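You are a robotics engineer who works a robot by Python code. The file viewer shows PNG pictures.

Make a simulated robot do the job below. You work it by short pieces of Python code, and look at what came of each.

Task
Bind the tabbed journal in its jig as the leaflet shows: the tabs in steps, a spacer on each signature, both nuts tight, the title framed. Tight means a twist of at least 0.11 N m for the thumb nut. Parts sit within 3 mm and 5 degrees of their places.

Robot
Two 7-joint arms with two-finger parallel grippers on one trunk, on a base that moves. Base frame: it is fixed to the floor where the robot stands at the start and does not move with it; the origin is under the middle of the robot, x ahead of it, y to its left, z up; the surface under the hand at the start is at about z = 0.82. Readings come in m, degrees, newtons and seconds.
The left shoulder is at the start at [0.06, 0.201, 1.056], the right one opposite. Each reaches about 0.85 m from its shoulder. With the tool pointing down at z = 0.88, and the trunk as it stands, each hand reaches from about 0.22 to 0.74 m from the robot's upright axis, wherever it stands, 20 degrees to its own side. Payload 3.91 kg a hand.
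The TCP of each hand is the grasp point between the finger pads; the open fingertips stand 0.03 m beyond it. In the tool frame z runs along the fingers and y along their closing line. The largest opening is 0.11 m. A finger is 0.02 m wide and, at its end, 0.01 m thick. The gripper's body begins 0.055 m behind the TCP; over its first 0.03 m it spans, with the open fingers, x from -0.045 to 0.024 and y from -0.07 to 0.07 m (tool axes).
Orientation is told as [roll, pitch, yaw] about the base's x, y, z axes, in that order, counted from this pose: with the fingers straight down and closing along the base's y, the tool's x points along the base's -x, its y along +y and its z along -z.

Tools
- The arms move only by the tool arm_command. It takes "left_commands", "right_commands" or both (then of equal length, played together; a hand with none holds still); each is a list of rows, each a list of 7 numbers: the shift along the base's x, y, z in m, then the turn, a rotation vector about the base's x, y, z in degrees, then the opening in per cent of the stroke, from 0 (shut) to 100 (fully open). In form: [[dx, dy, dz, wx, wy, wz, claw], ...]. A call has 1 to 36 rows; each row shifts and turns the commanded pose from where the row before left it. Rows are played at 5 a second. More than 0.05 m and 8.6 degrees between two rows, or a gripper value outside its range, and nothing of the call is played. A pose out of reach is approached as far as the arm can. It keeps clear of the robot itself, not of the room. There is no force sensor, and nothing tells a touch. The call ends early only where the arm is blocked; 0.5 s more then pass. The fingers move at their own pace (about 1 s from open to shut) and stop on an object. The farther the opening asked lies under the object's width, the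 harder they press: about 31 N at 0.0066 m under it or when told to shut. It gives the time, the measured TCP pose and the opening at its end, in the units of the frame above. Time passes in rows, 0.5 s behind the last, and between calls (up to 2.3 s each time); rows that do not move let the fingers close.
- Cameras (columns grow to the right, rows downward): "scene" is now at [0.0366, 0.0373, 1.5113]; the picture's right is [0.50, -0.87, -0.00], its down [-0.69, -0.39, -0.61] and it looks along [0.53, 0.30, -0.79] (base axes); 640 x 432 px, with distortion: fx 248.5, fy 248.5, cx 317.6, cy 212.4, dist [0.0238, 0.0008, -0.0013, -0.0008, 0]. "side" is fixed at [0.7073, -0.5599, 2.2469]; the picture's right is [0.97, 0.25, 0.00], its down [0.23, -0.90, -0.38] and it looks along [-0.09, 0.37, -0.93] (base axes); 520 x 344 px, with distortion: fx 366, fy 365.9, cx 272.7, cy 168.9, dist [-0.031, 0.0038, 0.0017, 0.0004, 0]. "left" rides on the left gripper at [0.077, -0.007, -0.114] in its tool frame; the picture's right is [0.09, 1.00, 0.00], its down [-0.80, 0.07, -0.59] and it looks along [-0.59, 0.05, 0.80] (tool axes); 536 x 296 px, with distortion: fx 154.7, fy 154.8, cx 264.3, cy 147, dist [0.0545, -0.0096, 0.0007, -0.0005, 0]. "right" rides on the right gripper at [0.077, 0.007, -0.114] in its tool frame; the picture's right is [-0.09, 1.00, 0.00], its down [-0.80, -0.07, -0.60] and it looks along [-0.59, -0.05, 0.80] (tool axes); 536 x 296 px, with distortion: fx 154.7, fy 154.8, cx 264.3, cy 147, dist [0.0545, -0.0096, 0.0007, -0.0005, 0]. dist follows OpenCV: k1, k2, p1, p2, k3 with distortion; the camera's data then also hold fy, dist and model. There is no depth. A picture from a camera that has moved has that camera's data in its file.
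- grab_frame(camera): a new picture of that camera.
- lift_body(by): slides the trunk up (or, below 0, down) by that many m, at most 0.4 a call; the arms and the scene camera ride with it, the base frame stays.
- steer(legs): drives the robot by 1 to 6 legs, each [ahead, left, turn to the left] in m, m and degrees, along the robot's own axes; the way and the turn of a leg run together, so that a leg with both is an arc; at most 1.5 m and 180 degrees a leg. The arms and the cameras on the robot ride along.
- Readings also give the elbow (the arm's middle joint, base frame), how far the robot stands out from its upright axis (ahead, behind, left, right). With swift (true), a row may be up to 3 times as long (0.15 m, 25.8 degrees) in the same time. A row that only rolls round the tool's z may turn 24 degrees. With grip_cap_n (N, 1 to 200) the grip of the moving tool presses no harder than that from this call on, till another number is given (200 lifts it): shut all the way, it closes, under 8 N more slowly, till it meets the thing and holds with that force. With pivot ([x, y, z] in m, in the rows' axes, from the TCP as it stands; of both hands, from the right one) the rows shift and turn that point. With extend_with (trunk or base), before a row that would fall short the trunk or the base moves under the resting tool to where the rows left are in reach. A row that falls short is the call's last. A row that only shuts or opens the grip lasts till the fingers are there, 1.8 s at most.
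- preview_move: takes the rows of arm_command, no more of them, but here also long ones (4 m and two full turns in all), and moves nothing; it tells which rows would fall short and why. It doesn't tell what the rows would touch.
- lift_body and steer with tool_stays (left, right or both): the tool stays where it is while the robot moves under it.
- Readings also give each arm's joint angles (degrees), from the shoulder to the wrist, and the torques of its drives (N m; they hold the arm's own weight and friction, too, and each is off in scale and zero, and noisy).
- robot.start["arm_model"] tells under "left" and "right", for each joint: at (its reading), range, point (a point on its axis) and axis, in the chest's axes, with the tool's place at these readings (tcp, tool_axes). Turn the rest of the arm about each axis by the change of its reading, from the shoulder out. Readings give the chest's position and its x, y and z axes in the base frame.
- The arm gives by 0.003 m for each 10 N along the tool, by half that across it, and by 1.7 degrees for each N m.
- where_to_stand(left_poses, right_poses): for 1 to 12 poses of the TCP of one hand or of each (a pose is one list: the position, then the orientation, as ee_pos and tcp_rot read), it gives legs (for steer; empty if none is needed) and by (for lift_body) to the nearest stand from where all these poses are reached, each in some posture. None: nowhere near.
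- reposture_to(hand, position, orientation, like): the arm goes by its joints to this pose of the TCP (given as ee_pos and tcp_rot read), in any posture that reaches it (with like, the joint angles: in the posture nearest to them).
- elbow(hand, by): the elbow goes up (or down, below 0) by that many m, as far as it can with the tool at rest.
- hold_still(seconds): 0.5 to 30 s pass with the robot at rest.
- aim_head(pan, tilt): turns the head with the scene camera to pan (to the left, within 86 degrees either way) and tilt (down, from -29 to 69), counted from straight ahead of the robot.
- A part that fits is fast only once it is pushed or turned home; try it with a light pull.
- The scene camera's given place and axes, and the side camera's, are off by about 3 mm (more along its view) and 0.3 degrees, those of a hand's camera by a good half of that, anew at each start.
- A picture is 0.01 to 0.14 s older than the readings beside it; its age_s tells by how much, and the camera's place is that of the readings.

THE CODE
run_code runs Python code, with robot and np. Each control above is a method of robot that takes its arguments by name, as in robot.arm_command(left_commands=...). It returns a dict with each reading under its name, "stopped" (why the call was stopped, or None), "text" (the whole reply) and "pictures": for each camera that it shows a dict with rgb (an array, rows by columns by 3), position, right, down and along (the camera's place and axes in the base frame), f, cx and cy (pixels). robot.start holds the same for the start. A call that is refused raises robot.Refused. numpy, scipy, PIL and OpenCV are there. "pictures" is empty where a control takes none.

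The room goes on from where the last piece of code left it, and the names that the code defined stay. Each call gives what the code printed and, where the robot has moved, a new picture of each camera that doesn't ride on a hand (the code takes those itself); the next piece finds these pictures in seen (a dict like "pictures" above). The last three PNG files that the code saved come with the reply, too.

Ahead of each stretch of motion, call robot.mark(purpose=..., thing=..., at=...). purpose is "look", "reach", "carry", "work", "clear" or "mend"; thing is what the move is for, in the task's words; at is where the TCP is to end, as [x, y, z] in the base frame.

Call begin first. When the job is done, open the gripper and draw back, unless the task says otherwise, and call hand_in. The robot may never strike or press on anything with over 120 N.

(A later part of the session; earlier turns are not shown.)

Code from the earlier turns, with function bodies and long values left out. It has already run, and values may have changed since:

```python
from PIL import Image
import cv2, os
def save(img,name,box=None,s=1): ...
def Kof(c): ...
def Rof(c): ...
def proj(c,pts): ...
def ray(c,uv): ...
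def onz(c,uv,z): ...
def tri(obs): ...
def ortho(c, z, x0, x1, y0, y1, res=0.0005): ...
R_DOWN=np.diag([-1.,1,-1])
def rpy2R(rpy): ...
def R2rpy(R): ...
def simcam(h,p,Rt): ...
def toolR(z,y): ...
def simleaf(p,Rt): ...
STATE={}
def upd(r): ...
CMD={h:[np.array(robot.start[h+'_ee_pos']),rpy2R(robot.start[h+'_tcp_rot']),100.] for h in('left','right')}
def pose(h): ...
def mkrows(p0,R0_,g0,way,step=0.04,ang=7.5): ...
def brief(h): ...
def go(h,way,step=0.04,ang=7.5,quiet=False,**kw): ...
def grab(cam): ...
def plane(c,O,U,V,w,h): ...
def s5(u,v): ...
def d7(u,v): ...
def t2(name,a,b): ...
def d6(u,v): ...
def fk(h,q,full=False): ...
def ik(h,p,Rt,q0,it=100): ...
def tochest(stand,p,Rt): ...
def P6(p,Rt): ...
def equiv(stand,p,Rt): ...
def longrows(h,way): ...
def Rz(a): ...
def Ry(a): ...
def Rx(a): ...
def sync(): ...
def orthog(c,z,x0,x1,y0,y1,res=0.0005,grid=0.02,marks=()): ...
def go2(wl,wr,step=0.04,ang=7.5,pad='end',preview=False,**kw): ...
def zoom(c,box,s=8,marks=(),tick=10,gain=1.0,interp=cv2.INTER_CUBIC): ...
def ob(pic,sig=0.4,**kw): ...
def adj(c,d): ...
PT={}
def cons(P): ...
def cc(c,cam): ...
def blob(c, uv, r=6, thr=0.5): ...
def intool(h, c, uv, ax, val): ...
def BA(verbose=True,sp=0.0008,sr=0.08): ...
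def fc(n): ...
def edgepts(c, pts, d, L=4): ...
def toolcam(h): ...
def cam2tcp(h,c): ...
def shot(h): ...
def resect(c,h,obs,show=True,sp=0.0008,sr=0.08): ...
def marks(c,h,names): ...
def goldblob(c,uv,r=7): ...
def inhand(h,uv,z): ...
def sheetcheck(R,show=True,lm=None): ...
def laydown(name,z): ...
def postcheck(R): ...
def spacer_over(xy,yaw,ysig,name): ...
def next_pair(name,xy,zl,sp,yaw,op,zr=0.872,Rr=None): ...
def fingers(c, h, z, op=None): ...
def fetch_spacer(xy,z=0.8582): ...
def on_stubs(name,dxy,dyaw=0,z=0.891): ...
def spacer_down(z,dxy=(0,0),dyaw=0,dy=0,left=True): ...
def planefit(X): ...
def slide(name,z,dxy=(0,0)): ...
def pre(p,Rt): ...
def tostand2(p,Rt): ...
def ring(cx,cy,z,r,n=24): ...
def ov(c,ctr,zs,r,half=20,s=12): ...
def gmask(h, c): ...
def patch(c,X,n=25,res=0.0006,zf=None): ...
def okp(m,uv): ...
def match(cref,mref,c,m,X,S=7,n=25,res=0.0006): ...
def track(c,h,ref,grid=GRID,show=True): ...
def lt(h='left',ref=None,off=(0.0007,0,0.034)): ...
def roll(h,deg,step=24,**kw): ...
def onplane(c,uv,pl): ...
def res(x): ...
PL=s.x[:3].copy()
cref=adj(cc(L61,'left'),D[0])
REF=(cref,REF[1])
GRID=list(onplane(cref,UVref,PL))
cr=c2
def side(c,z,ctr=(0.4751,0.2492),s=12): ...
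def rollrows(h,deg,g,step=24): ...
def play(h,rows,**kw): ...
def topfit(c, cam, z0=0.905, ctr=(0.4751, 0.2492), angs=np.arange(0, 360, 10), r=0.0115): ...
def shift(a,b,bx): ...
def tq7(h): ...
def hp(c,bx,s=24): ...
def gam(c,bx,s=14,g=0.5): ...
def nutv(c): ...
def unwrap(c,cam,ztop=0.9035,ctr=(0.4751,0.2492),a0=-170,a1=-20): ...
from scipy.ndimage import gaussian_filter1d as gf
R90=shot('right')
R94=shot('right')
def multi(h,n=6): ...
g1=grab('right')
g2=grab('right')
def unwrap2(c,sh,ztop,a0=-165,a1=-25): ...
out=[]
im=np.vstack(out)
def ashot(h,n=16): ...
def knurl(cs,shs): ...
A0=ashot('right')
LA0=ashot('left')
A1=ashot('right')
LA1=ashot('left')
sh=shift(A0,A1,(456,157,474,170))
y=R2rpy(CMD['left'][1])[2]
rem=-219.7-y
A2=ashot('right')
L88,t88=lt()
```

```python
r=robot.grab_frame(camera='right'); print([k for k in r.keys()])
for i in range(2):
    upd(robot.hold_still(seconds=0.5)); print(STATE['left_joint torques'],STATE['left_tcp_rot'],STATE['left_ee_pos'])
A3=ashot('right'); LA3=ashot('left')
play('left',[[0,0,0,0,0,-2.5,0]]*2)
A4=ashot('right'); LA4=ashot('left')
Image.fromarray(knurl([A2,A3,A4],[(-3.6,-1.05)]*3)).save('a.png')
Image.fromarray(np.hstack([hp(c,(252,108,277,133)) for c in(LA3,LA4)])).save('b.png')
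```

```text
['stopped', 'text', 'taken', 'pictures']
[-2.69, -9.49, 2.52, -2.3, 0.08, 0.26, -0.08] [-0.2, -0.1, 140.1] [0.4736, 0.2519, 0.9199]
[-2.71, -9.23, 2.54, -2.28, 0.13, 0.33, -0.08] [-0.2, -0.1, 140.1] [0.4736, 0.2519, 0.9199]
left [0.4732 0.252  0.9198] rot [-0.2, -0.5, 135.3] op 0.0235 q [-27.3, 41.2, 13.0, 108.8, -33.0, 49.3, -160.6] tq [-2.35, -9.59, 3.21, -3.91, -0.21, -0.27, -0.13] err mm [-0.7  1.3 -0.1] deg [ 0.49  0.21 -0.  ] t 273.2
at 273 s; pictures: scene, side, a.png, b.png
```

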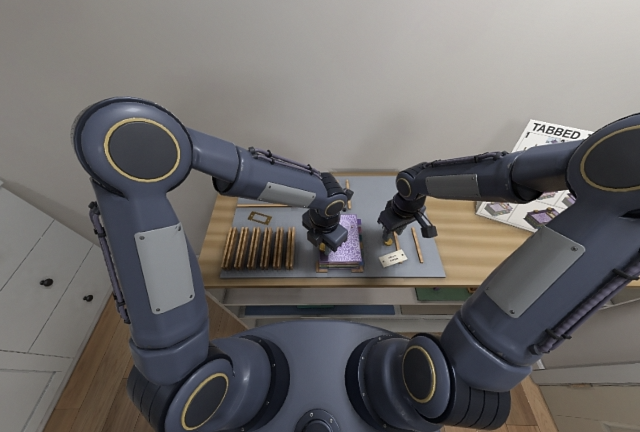

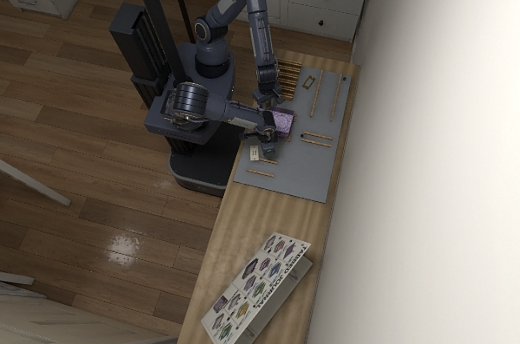

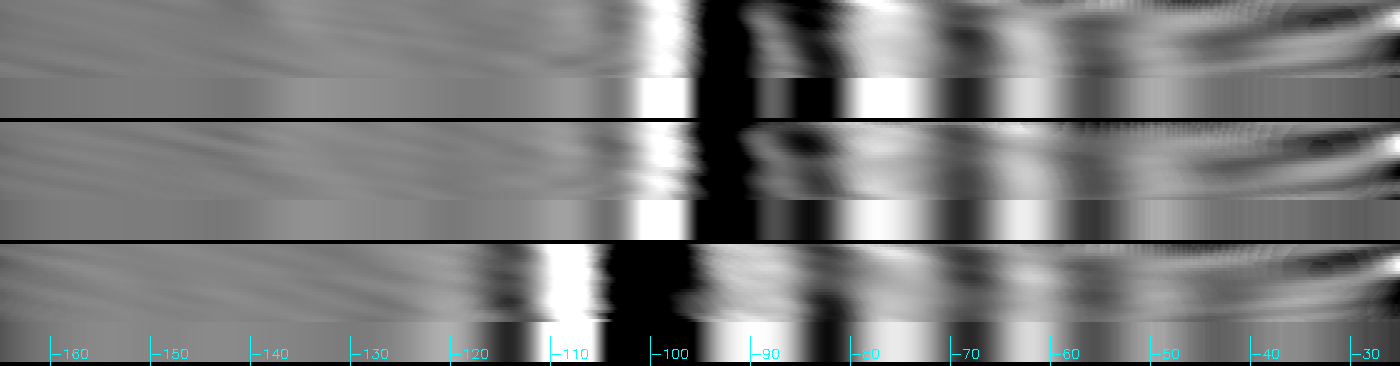

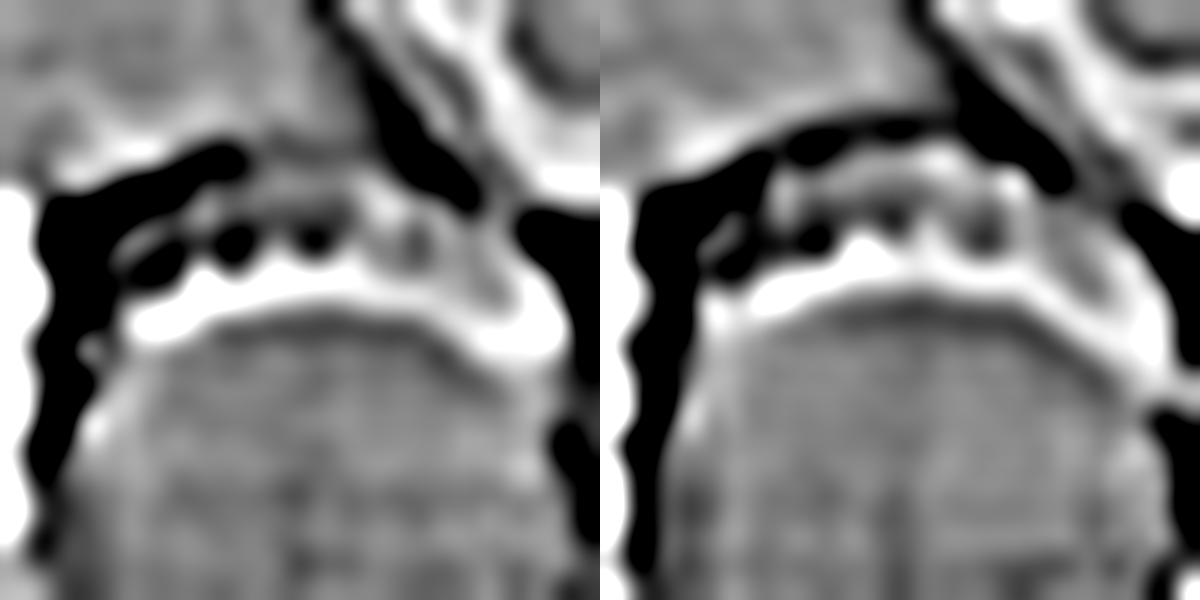

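```python
play('left',[[0,0,0,0,0,0,0],[0,0,0,0,0,-5,0],[0,0,0,0,0,-5,0]],grip_cap_n=24)
A5=ashot('right'); LA5=ashot('left')
Image.fromarray(knurl([A4,A5],[(-3.6,-1.05)]*2)).save('a.png')
Image.fromarray(np.hstack([hp(c,(252,108,277,133)) for c in(LA4,LA5)])).save('b.png')
print(STATE["left joints allow a turn about the tool's z of"],nutv(LA4),nutv(LA5),[shift(A4,A5,bx) for bx in((400,95,430,125),(395,150,425,180),(295,55,320,75))])
```

```text
left [0.4738 0.2518 0.9196] rot [0.0, -0.4, 125.3] op 0.0231 q [-21.8, 42.1, 20.1, 108.7, -38.3, 51.7, -166.4] tq [-2.94, -9.64, 3.16, -3.63, -0.12, -0.05, -0.09] err mm [-0.1  1.1 -0.3] deg [0.33 0.23 0.  ] t 274.3
[20.0, -360.0] 139.234380370773 139.42537770121567 [(array([0.09, 0.09], dtype=float32), 0.956), (array([0.03, 0.12], dtype=float32), 0.99), (array([0.05, 0.04], dtype=float32), 0.998)]
at 274 s; pictures: scene, side, a.png, b.png
```

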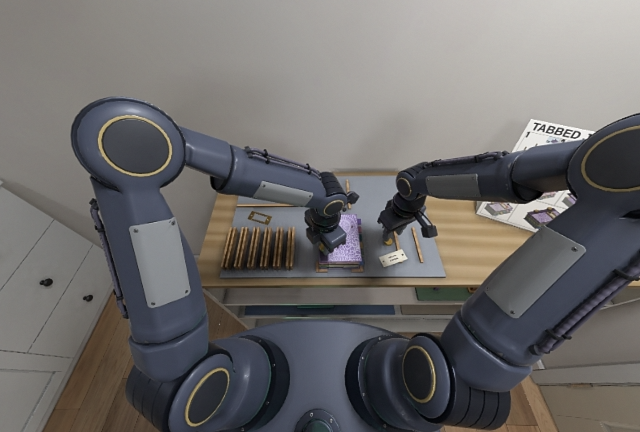

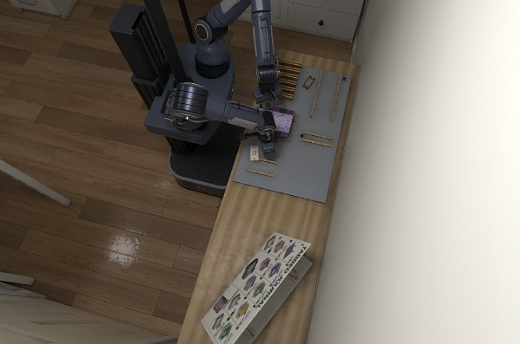

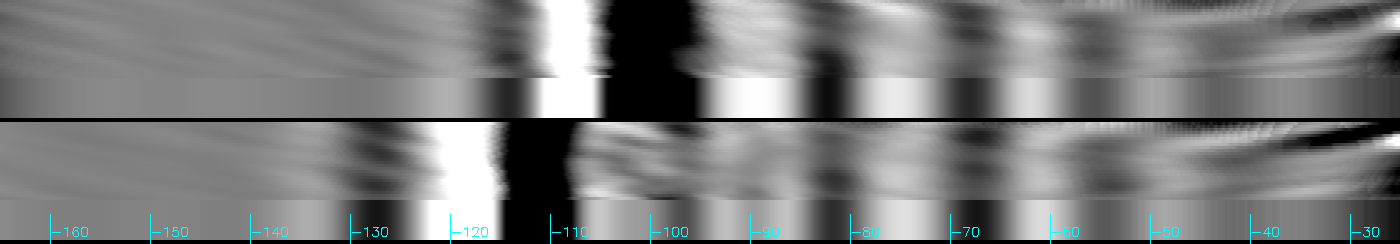

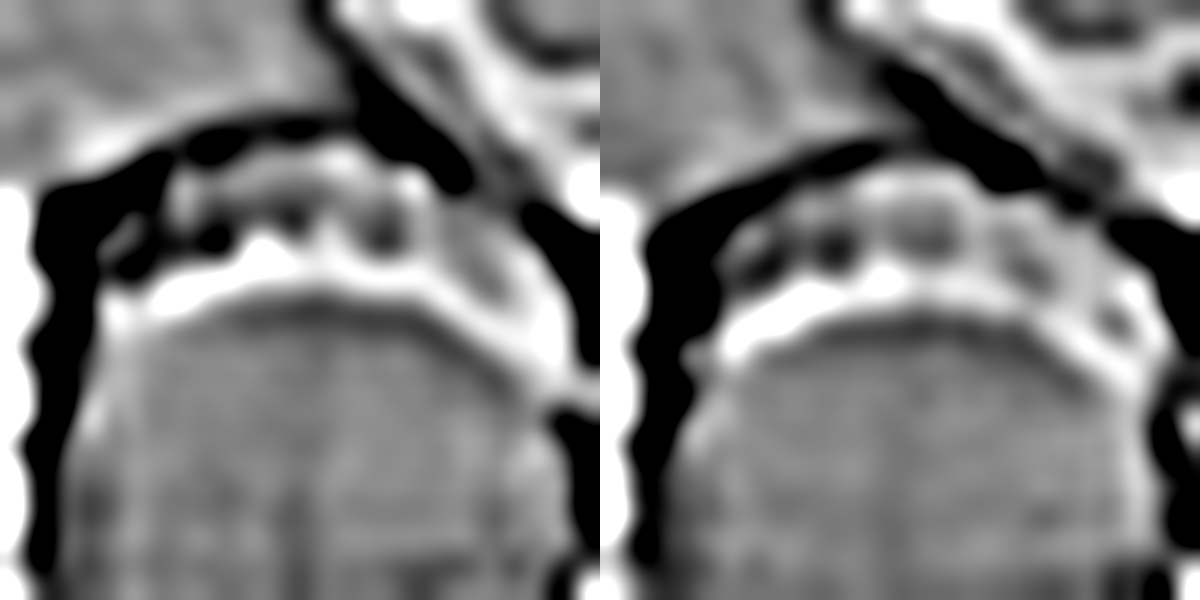

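```python
c=A5; cR=cc(c,'right'); pR,RR=cam2tcp('right',cR); print(pR,CMD['right'][0])
Image.fromarray(np.hstack([ov(cR,PT['nutR'],(0.844,0.834),0.012,half=20,s=18),zoom(c,(215,60,315,140),9,gain=1.3)])).save('a.png')
print(PT['nutR'],{k:PT[k].round(4) for k in('fA','fB','fC','fD','frL','frR')})
for yaw in(-150,-160,-170,-180):
    cs=simcam('left',np.array([0.617,0.457,0.895]),Rz(yaw)@R_DOWN); print(yaw,proj(cs,[PT['pft'],PT['pnt'],PT['frL'],PT['frR']]).round(0).tolist())
```

```text
[0.5205 0.0528 0.905 ] [0.522 0.054 0.905]
[0.5221 0.0524 0.8442] {'fA': array([0.6132, 0.4982, 0.8305]), 'fB': array([0.645 , 0.4874, 0.8321]), 'fC': array([0.621 , 0.4177, 0.8308]), 'fD': array([0.5895, 0.4283, 0.832 ]), 'frL': array([0.6265, 0.4859, 0.8323]), 'frR': array([0.6071, 0.4293, 0.8314])}
-150 [[354.0, 235.0], [315.0, 252.0], [248.0, 90.0], [277.0, 128.0]]
-160 [[381.0, 227.0], [341.0, 248.0], [245.0, 94.0], [280.0, 126.0]]
-170 [[410.0, 215.0], [369.0, 242.0], [242.0, 97.0], [283.0, 123.0]]
-180 [[442.0, 199.0], [399.0, 233.0], [240.0, 101.0], [285.0, 120.0]]
at 274 s; pictures: a.png
```

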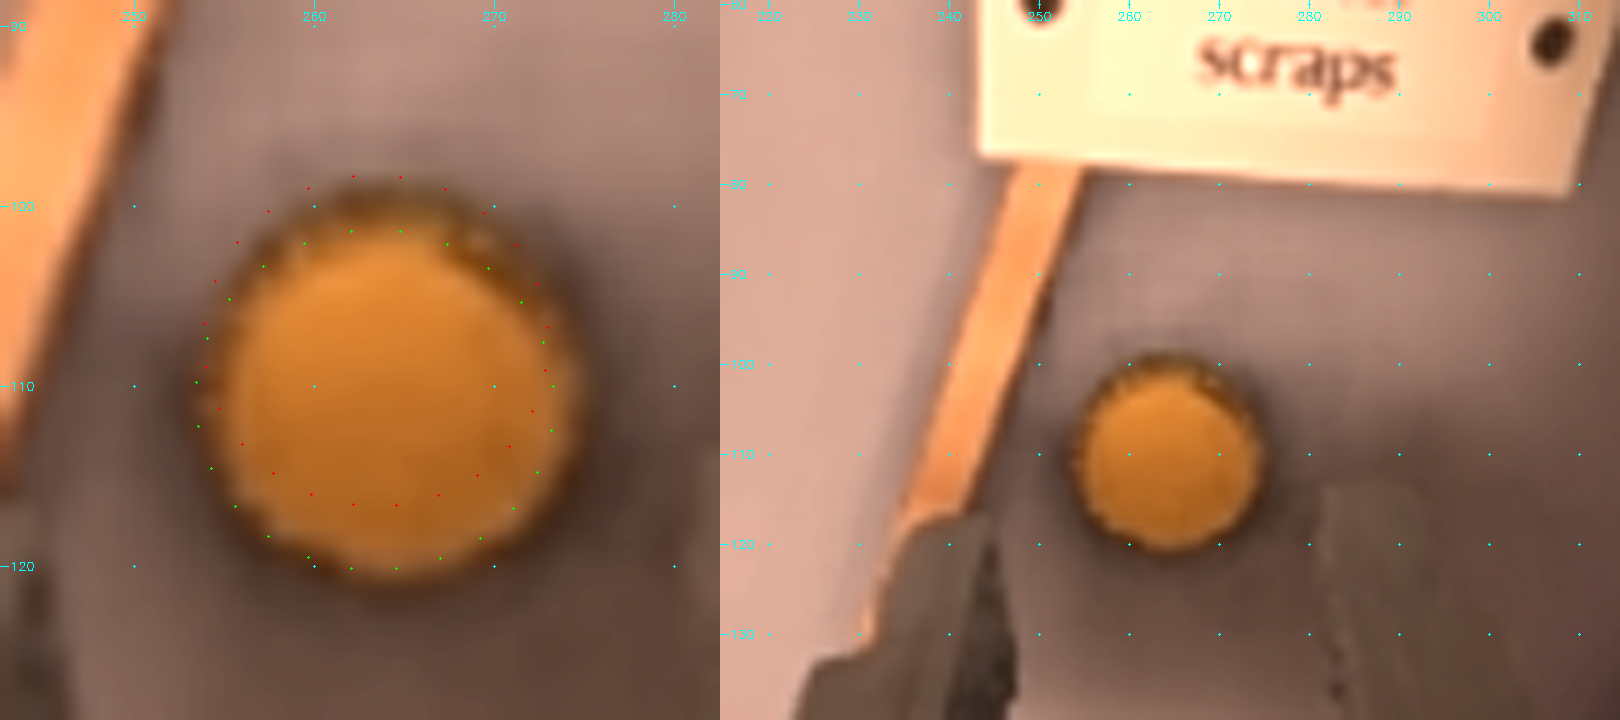

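```python
n=onz(cR,(264.2,111.1),0.8442)[0]; print(n,n-pR)
robot.mark(purpose="clear",thing="thumb nut",at=[0.617,0.457,0.90])
play('left',[[0,0,0,0,0,0,32]])
robot.mark(purpose="reach",thing="second thumb nut",at=[0.5221,0.0524,0.867])
wl=[([0.476,0.253,0.945],None,34,1),([0.50,0.29,0.958],Rz(132)@R_DOWN,38),([0.59,0.42,0.935],Rz(165)@R_DOWN,44),([0.617,0.457,0.90],Rz(175)@R_DOWN,46)]
wr=[([0.5232,0.0548,0.882],Rz(90)@R_DOWN,31)]
go2(wl,wr,grip_cap_n=200)
R96=ashot('right',6); L89=ashot('left',8)
save(L89,'a.png',s=2); save(R96,'b.png',s=2)
cR=cc(R96,'right'); Image.fromarray(ov(cR,PT['nutR'],(0.844,0.834),0.012,half=20,s=18)).save('c.png')
```

```text
[0.5216 0.0533 0.8442] [ 0.0011  0.0005 -0.0608]
left [0.4738 0.2518 0.9195] rot [0.0, -0.4, 125.3] op 0.035 q [-21.8, 42.2, 20.1, 108.7, -38.2, 51.8, -166.4] tq [-3.04, -10.28, 4.05, -3.74, 0.02, -0.09, -0.06] err mm [-0.1  1.1 -0.4] deg [0.33 0.23 0.  ] t 275.2
left [0.6181 0.4589 0.8986] rot [-0.1, -0.3, 174.9] op 0.0511 q [2.6, 40.8, 8.7, 93.2, -33.2, 53.1, -158.9] tq [-4.16, -12.1, 3.98, -4.12, 0.04, -0.01, -0.06] err mm [ 1.1  1.9 -1.4] deg [ 0.13  0.29 -0.1 ] t 278.0
right [0.5234 0.0524 0.8819] rot [0.0, -0.1, 90.2] op 0.0349 q [14.9, 31.8, 18.1, 114.6, -44.4, 44.5, -54.7] tq [-4.53, -11.67, 3.02, -3.49, 0.02, 0.08, 0.04] err mm [ 0.2 -2.4 -0.1] deg [0.1 0.  0.2] t 278.0
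at 278 s; pictures: scene, side, a.png, b.png, c.png
```

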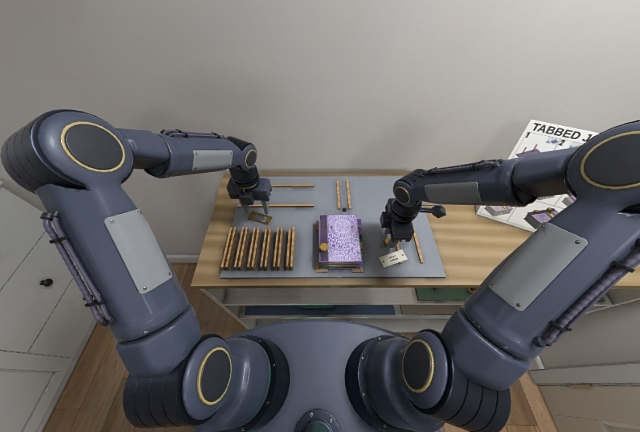

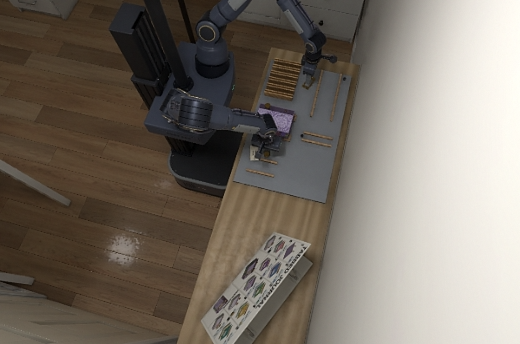

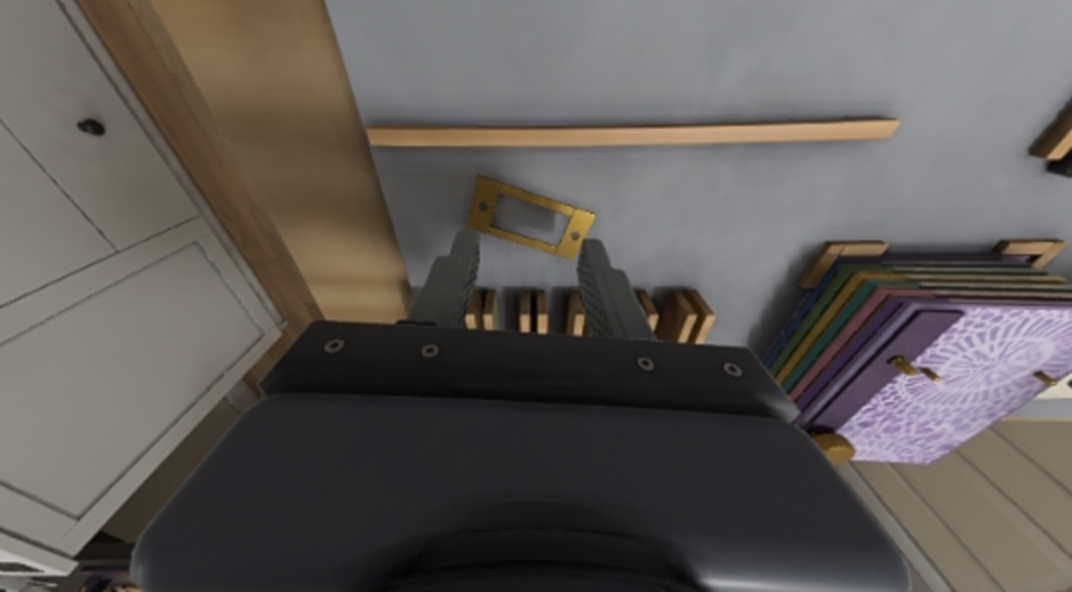

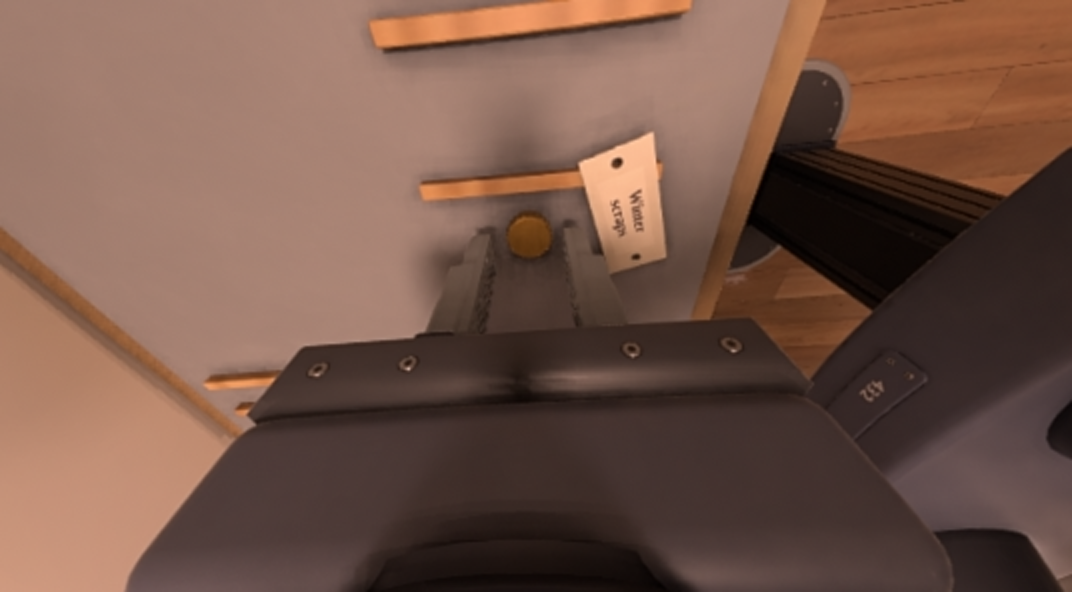

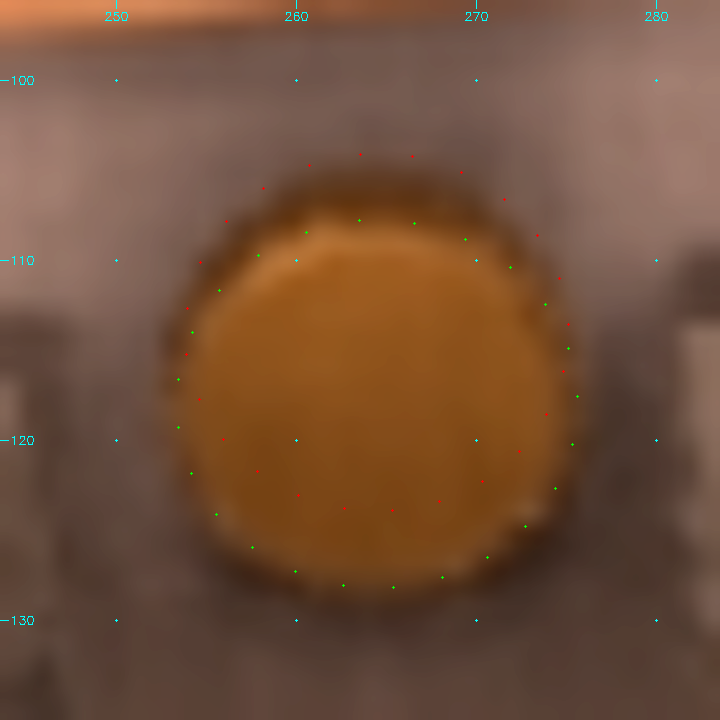

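```python
p,Rt=cam2tcp('right',cR); n=onz(cR,(264.2,118.6),0.8442)[0]; print(p,n,n-p,Rt.T@(n-p))
a=zoom(L89,(375,110,536,245),9,gain=1.0); Image.fromarray((255*(a/255.)**0.6).astype(np.uint8)).save('a.png')
```

```text
[0.5226 0.0528 0.8817] [0.5223 0.0525 0.8442] [-0.0003 -0.0003 -0.0375] [0.0003 0.0002 0.0375]
at 278 s; pictures: a.png
```

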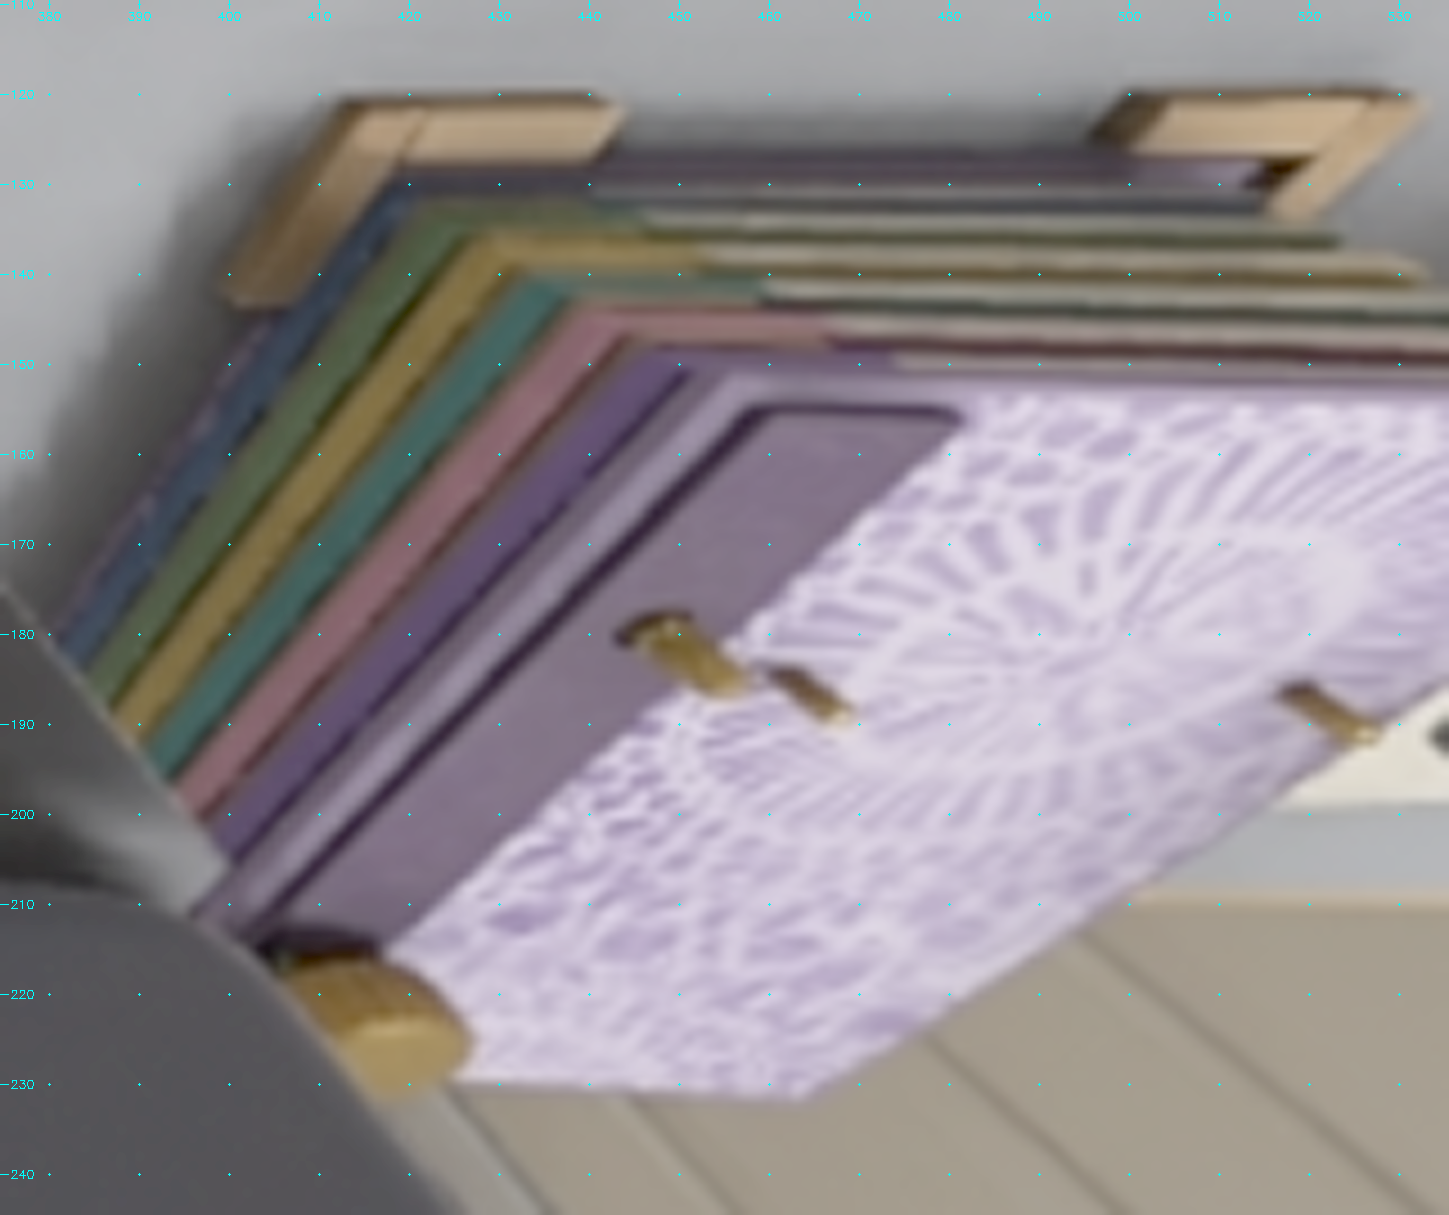

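```python
go('right',[([0.5230,0.0546,0.8675],None,None,2),(None,None,0,1)])
R97=ashot('right',6)
if 0.022<STATE['right_opening']<0.0245:
    robot.mark(purpose="carry",thing="second thumb nut",at=[0.5551,0.249,0.93])
    go('right',[([0.523,0.056,0.90],Rz(98)@R_DOWN,None),([0.53,0.09,0.955],Rz(124)@R_DOWN,None),([0.5555,0.251,0.968],Rz(190)@R_DOWN,None)])
R98=ashot('right',8); L90=ashot('left',8)
save(R98,'a.png',s=2)
Image.fromarray(np.hstack([zoom(c,(244,95,284,145),14,gain=1.4,tick=5) for c in(R97,R98)])).save('b.png')
Image.fromarray(zoom(L90,(410,150,536,260),8,gain=1.4)).save('c.png')
print(STATE["right joints allow a turn about the tool's z of"])
```

```text
right [0.5221 0.053  0.868 ] rot [-0.1, -0.2, 90.1] op 0.0225 q [14.6, 33.7, 16.7, 115.0, -46.4, 42.2, -53.2] tq [-4.39, -12.23, 3.11, -3.27, -0.04, 0.01, 0.03] err mm [-0.9 -1.6  0.5] deg [ 0.2 -0.1  0.1] t 279.7
right [0.5549 0.2506 0.9667] rot [0.0, 0.0, -170.2] op 0.0225 q [-0.2, 46.5, 42.7, 95.3, -49.0, 71.0, -127.3] tq [-4.9, -14.52, 4.9, -4.28, 0.04, -0.07, 0.02] err mm [-0.6 -0.4 -1.3] deg [ 0.   0.  -0.2] t 283.3
[360.0, -50.0]
at 283 s; pictures: scene, side, a.png, b.png, c.png
```

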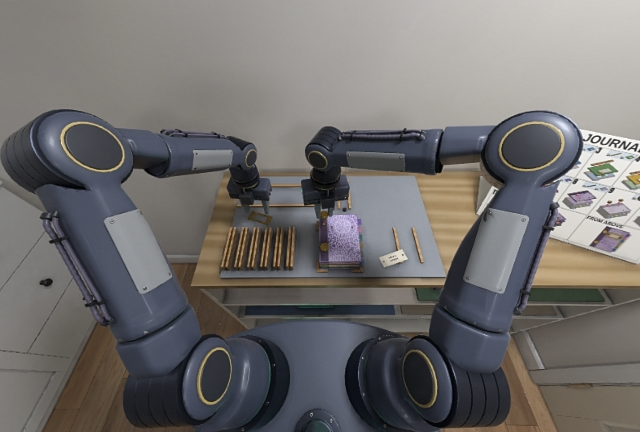

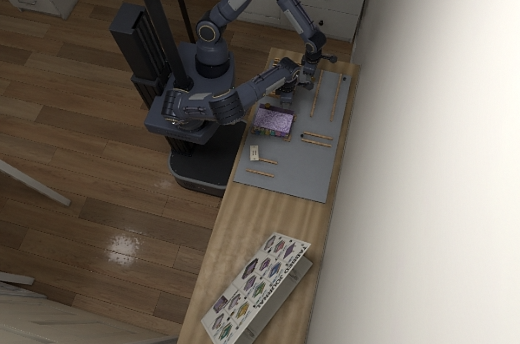

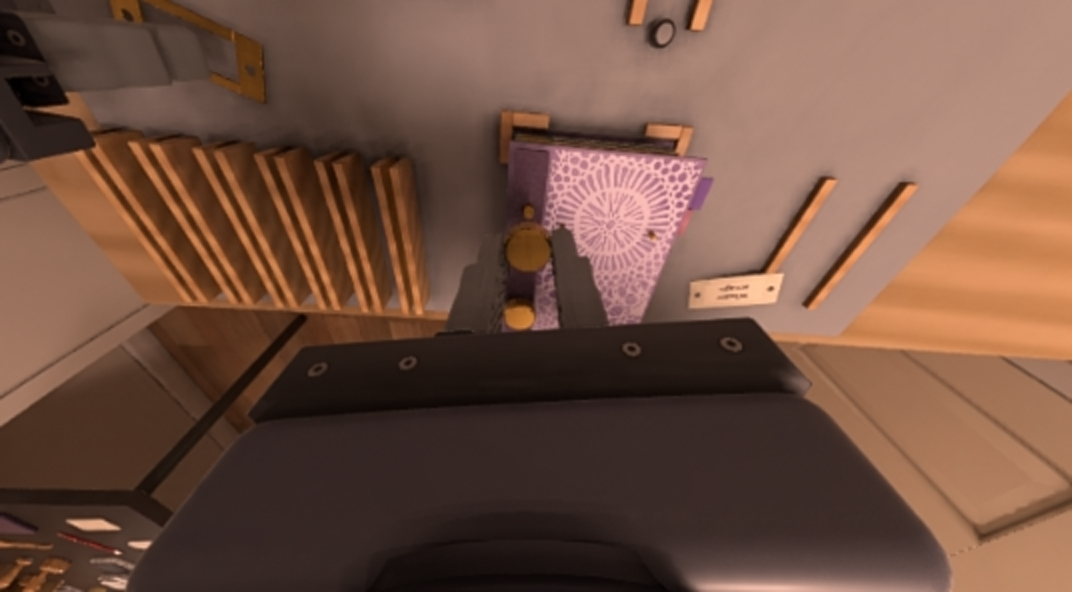

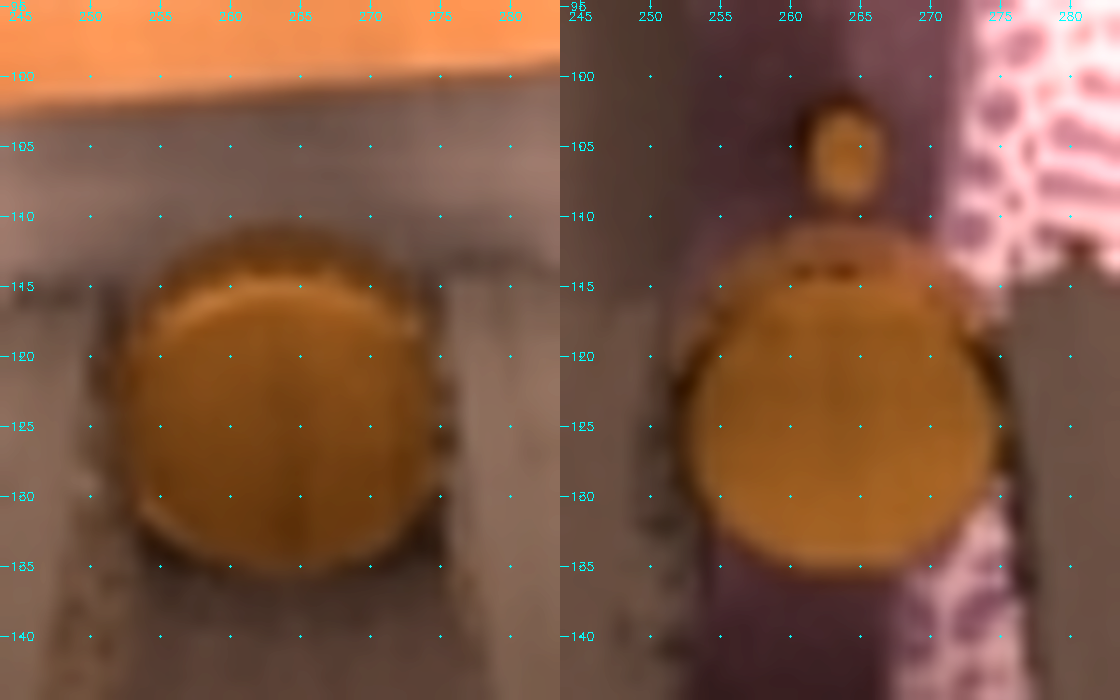

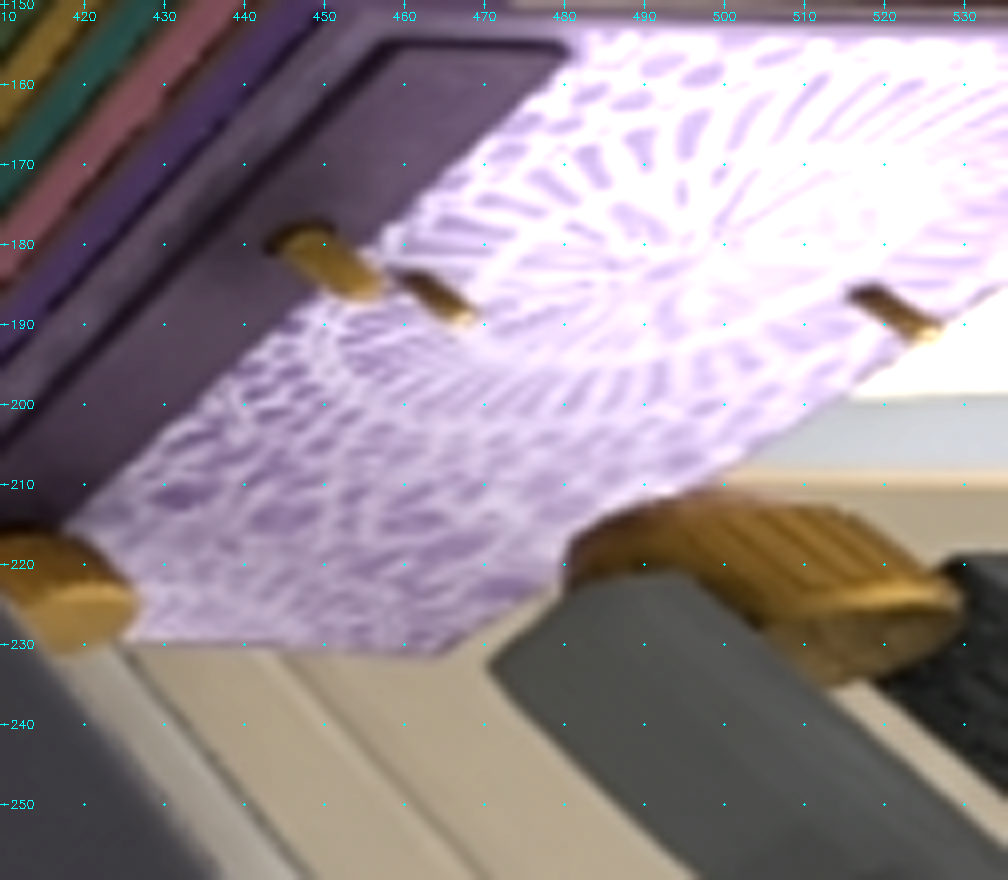

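```python
def gmask(h,c):
    m=np.ones(c['rgb'].shape[:2],np.uint8)
    poly=np.array([[150,156],[380,156],[412,200],[470,260],[480,296],[55,296],[60,260],[118,195]],np.int32); cv2.fillPoly(m,[poly],0)
    op=STATE[h+'_opening'] if 'op' not in c else c['op']
    w=int(22+op*1000*0.55); m[108:,264-w-4:264+w+6]=0
    m[:3]=0; m[:,:3]=0; m[:,-3:]=0; m[-3:]=0
    return m
tR=track(R98,'right',REF); tL=track(L89,'left',REF)
p,Rt=cam2tcp('right',tR)
print('post by right cam',onz(tR,(264.2,106.9),0.896))
for z in(0.022,0.023,0.024): print(z,inhand('right',(263.6,125.2),z))
nt=p+Rt@inhand('right',(263.6,125.2),0.023)[0]; print('nut top',nt)
tL2=tL|{'rgb':L90['rgb']}
def ov2(c,rings,box,s=12,g=0.7):
    a=zoom(c,box,s,tick=5); a=(255*(a/255.)**g).astype(np.uint8)
    for (ctr,z,r),col in zip(rings,[(0,255,0),(255,0,0),(0,0,255),(255,255,0)]*4):
        for q in proj(c,ring(ctr[0],ctr[1],z,r,36)): cv2.circle(a,(int(round((q[0]-box[0]+.5)*s)),int(round((q[1]-box[1]+.5)*s))),1,col,-1)
    return a
Image.fromarray(ov2(tL2,[(nt,nt[2],0.011),(nt,nt[2]-0.010,0.012),(nt,nt[2]-0.0148,0.009)],(470,200,536,245),18)).save('a.png')
Image.fromarray(ov2(tL,[(PT['pft'],0.896,0.002),(PT['pft'],0.8865,0.003),(PT['stS'],0.8935,0.002),(PT['stS'],0.8845,0.002),(PT['stO'],0.8955,0.002),(PT['stO'],0.8865,0.002)],(438,170,534,200),16)).save('b.png')
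Image.fromarray(ov2(tL,[(PT['pnt'],0.9023,0.011),(PT['pnt'],0.8923,0.012),(PT['pnt'],0.8865,0.009)],(395,205,435,238),24)).save('c.png')
```

```text
track 4 rms 0.16 [0.5551 0.2489 0.9658] [   0.02    0.02 -170.02]
track 28 rms 0.09 [0.6165 0.4574 0.8996] [ -0.27  -0.17 175.1 ]
post by right cam [[0.5554 0.2487 0.896 ]]
0.022 [[ 0.0009 -0.0003  0.022 ]]
0.023 [[ 0.0003 -0.0004  0.023 ]]
0.024 [[-0.0002 -0.0004  0.024 ]]
nut top [0.5554 0.2493 0.9428]
at 283 s; pictures: a.png, b.png, c.png
```

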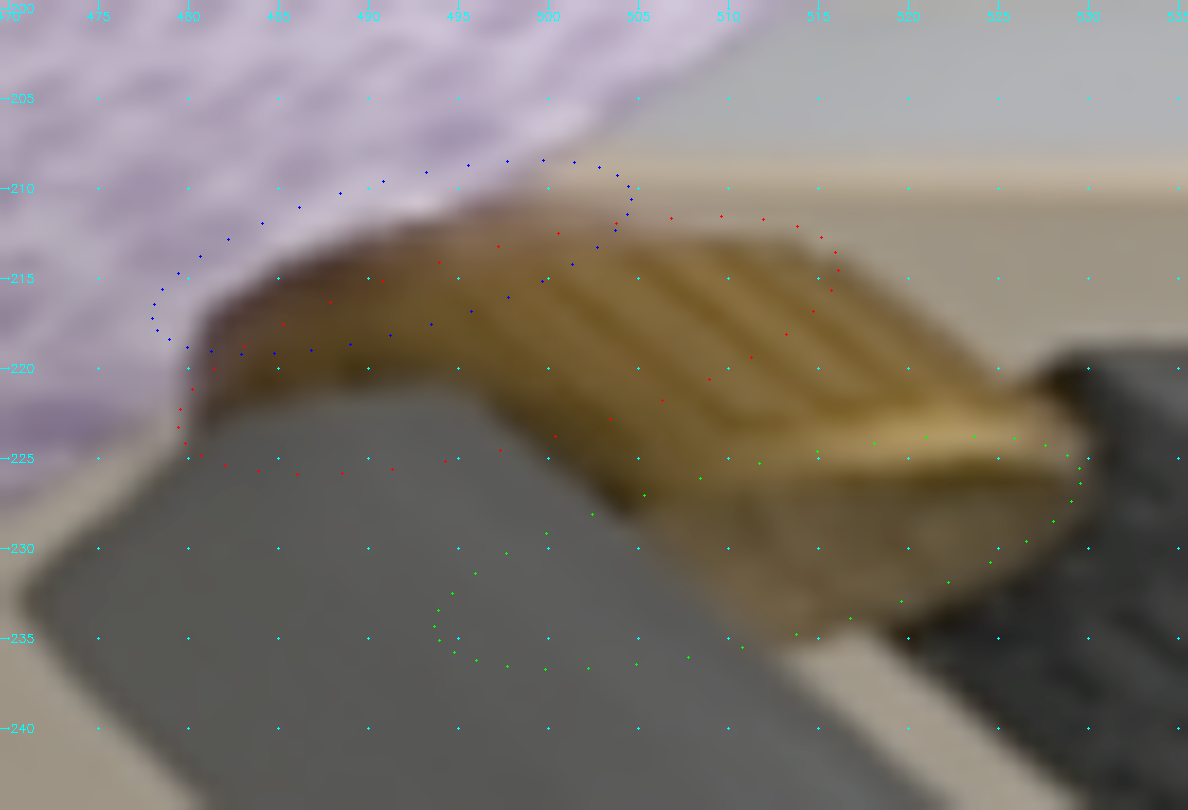

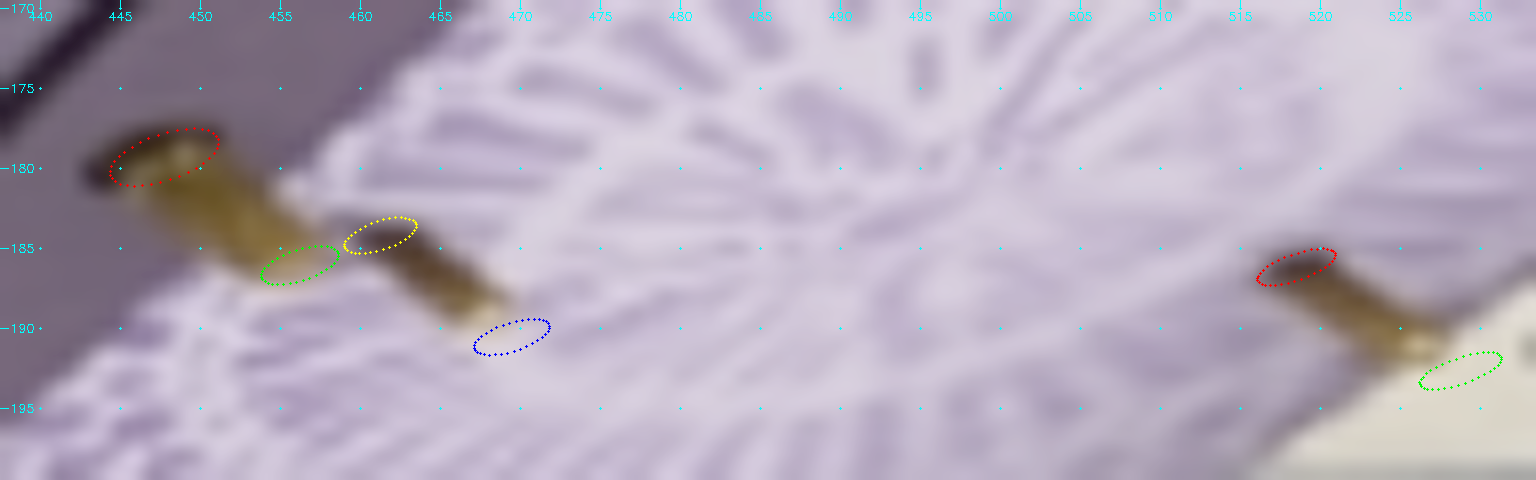

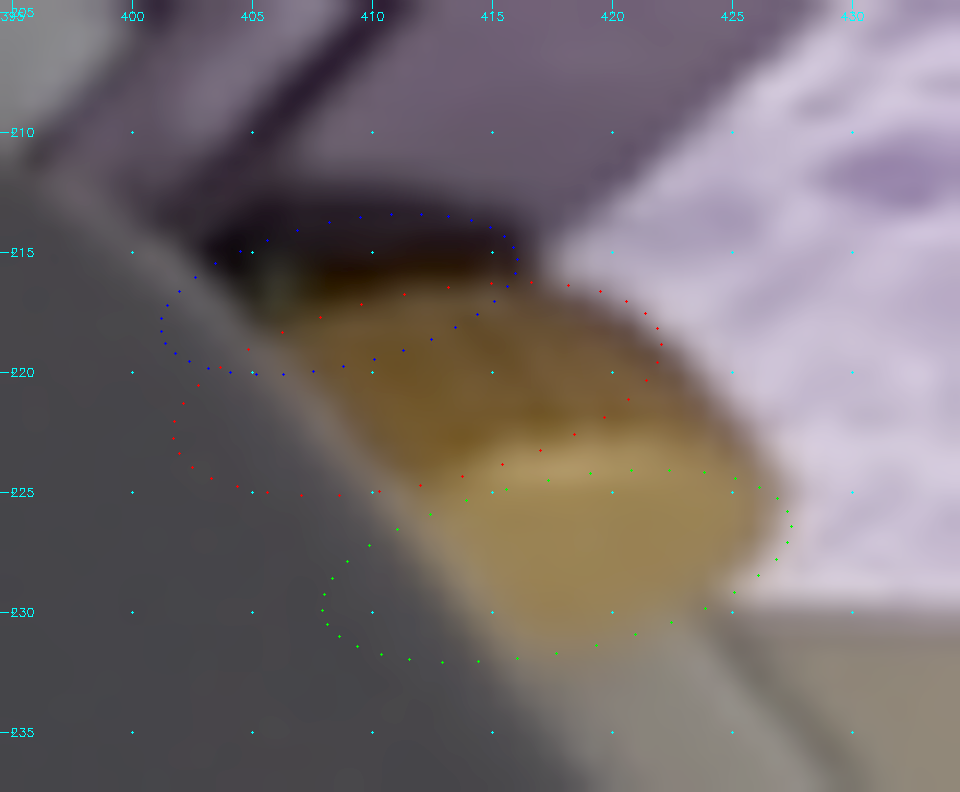

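```python
go('right',[([0.5554,0.2503,0.939],None,None,2)])
GRID2=GRID+[onplane(cref,proj(cref,[[x,y,0.8855]]),PL)[0] for x in(0.562,0.574,0.584) for y in(0.164,0.176,0.188,0.2,0.212)]
R99=ashot('right',6); L91=ashot('left',8)
tR=track(R99,'right',REF,GRID2); p,Rt=cam2tcp('right',tR); NOFF=np.array([0.0003,-0.0004,0.023]); nt=p+Rt@NOFF; print(nt)
tL2=tL|{'rgb':L91['rgb']}
Image.fromarray(ov2(tL2,[(PT['pft'],0.9143,0.011),(PT['pft'],0.9053,0.012),(PT['pft'],0.8998,0.0072),(PT['pft'],0.896,0.002)],(435,170,505,220),18)).save('a.png')
save(R99,'b.png',s=2)
```

```text
right [0.5555 0.2502 0.9385] rot [-0.1, -0.2, -169.7] op 0.0225 q [0.1, 48.9, 40.9, 96.9, -51.4, 67.5, -126.4] tq [-4.86, -14.34, 4.7, -3.64, -0.09, -0.08, -0.02] err mm [ 0.1 -0.1 -0.5] deg [0.06 0.21 0.3 ] t 285.0
few 3
[0.5547 0.2498 0.9149]
at 285 s; pictures: scene, side, a.png, b.png
```

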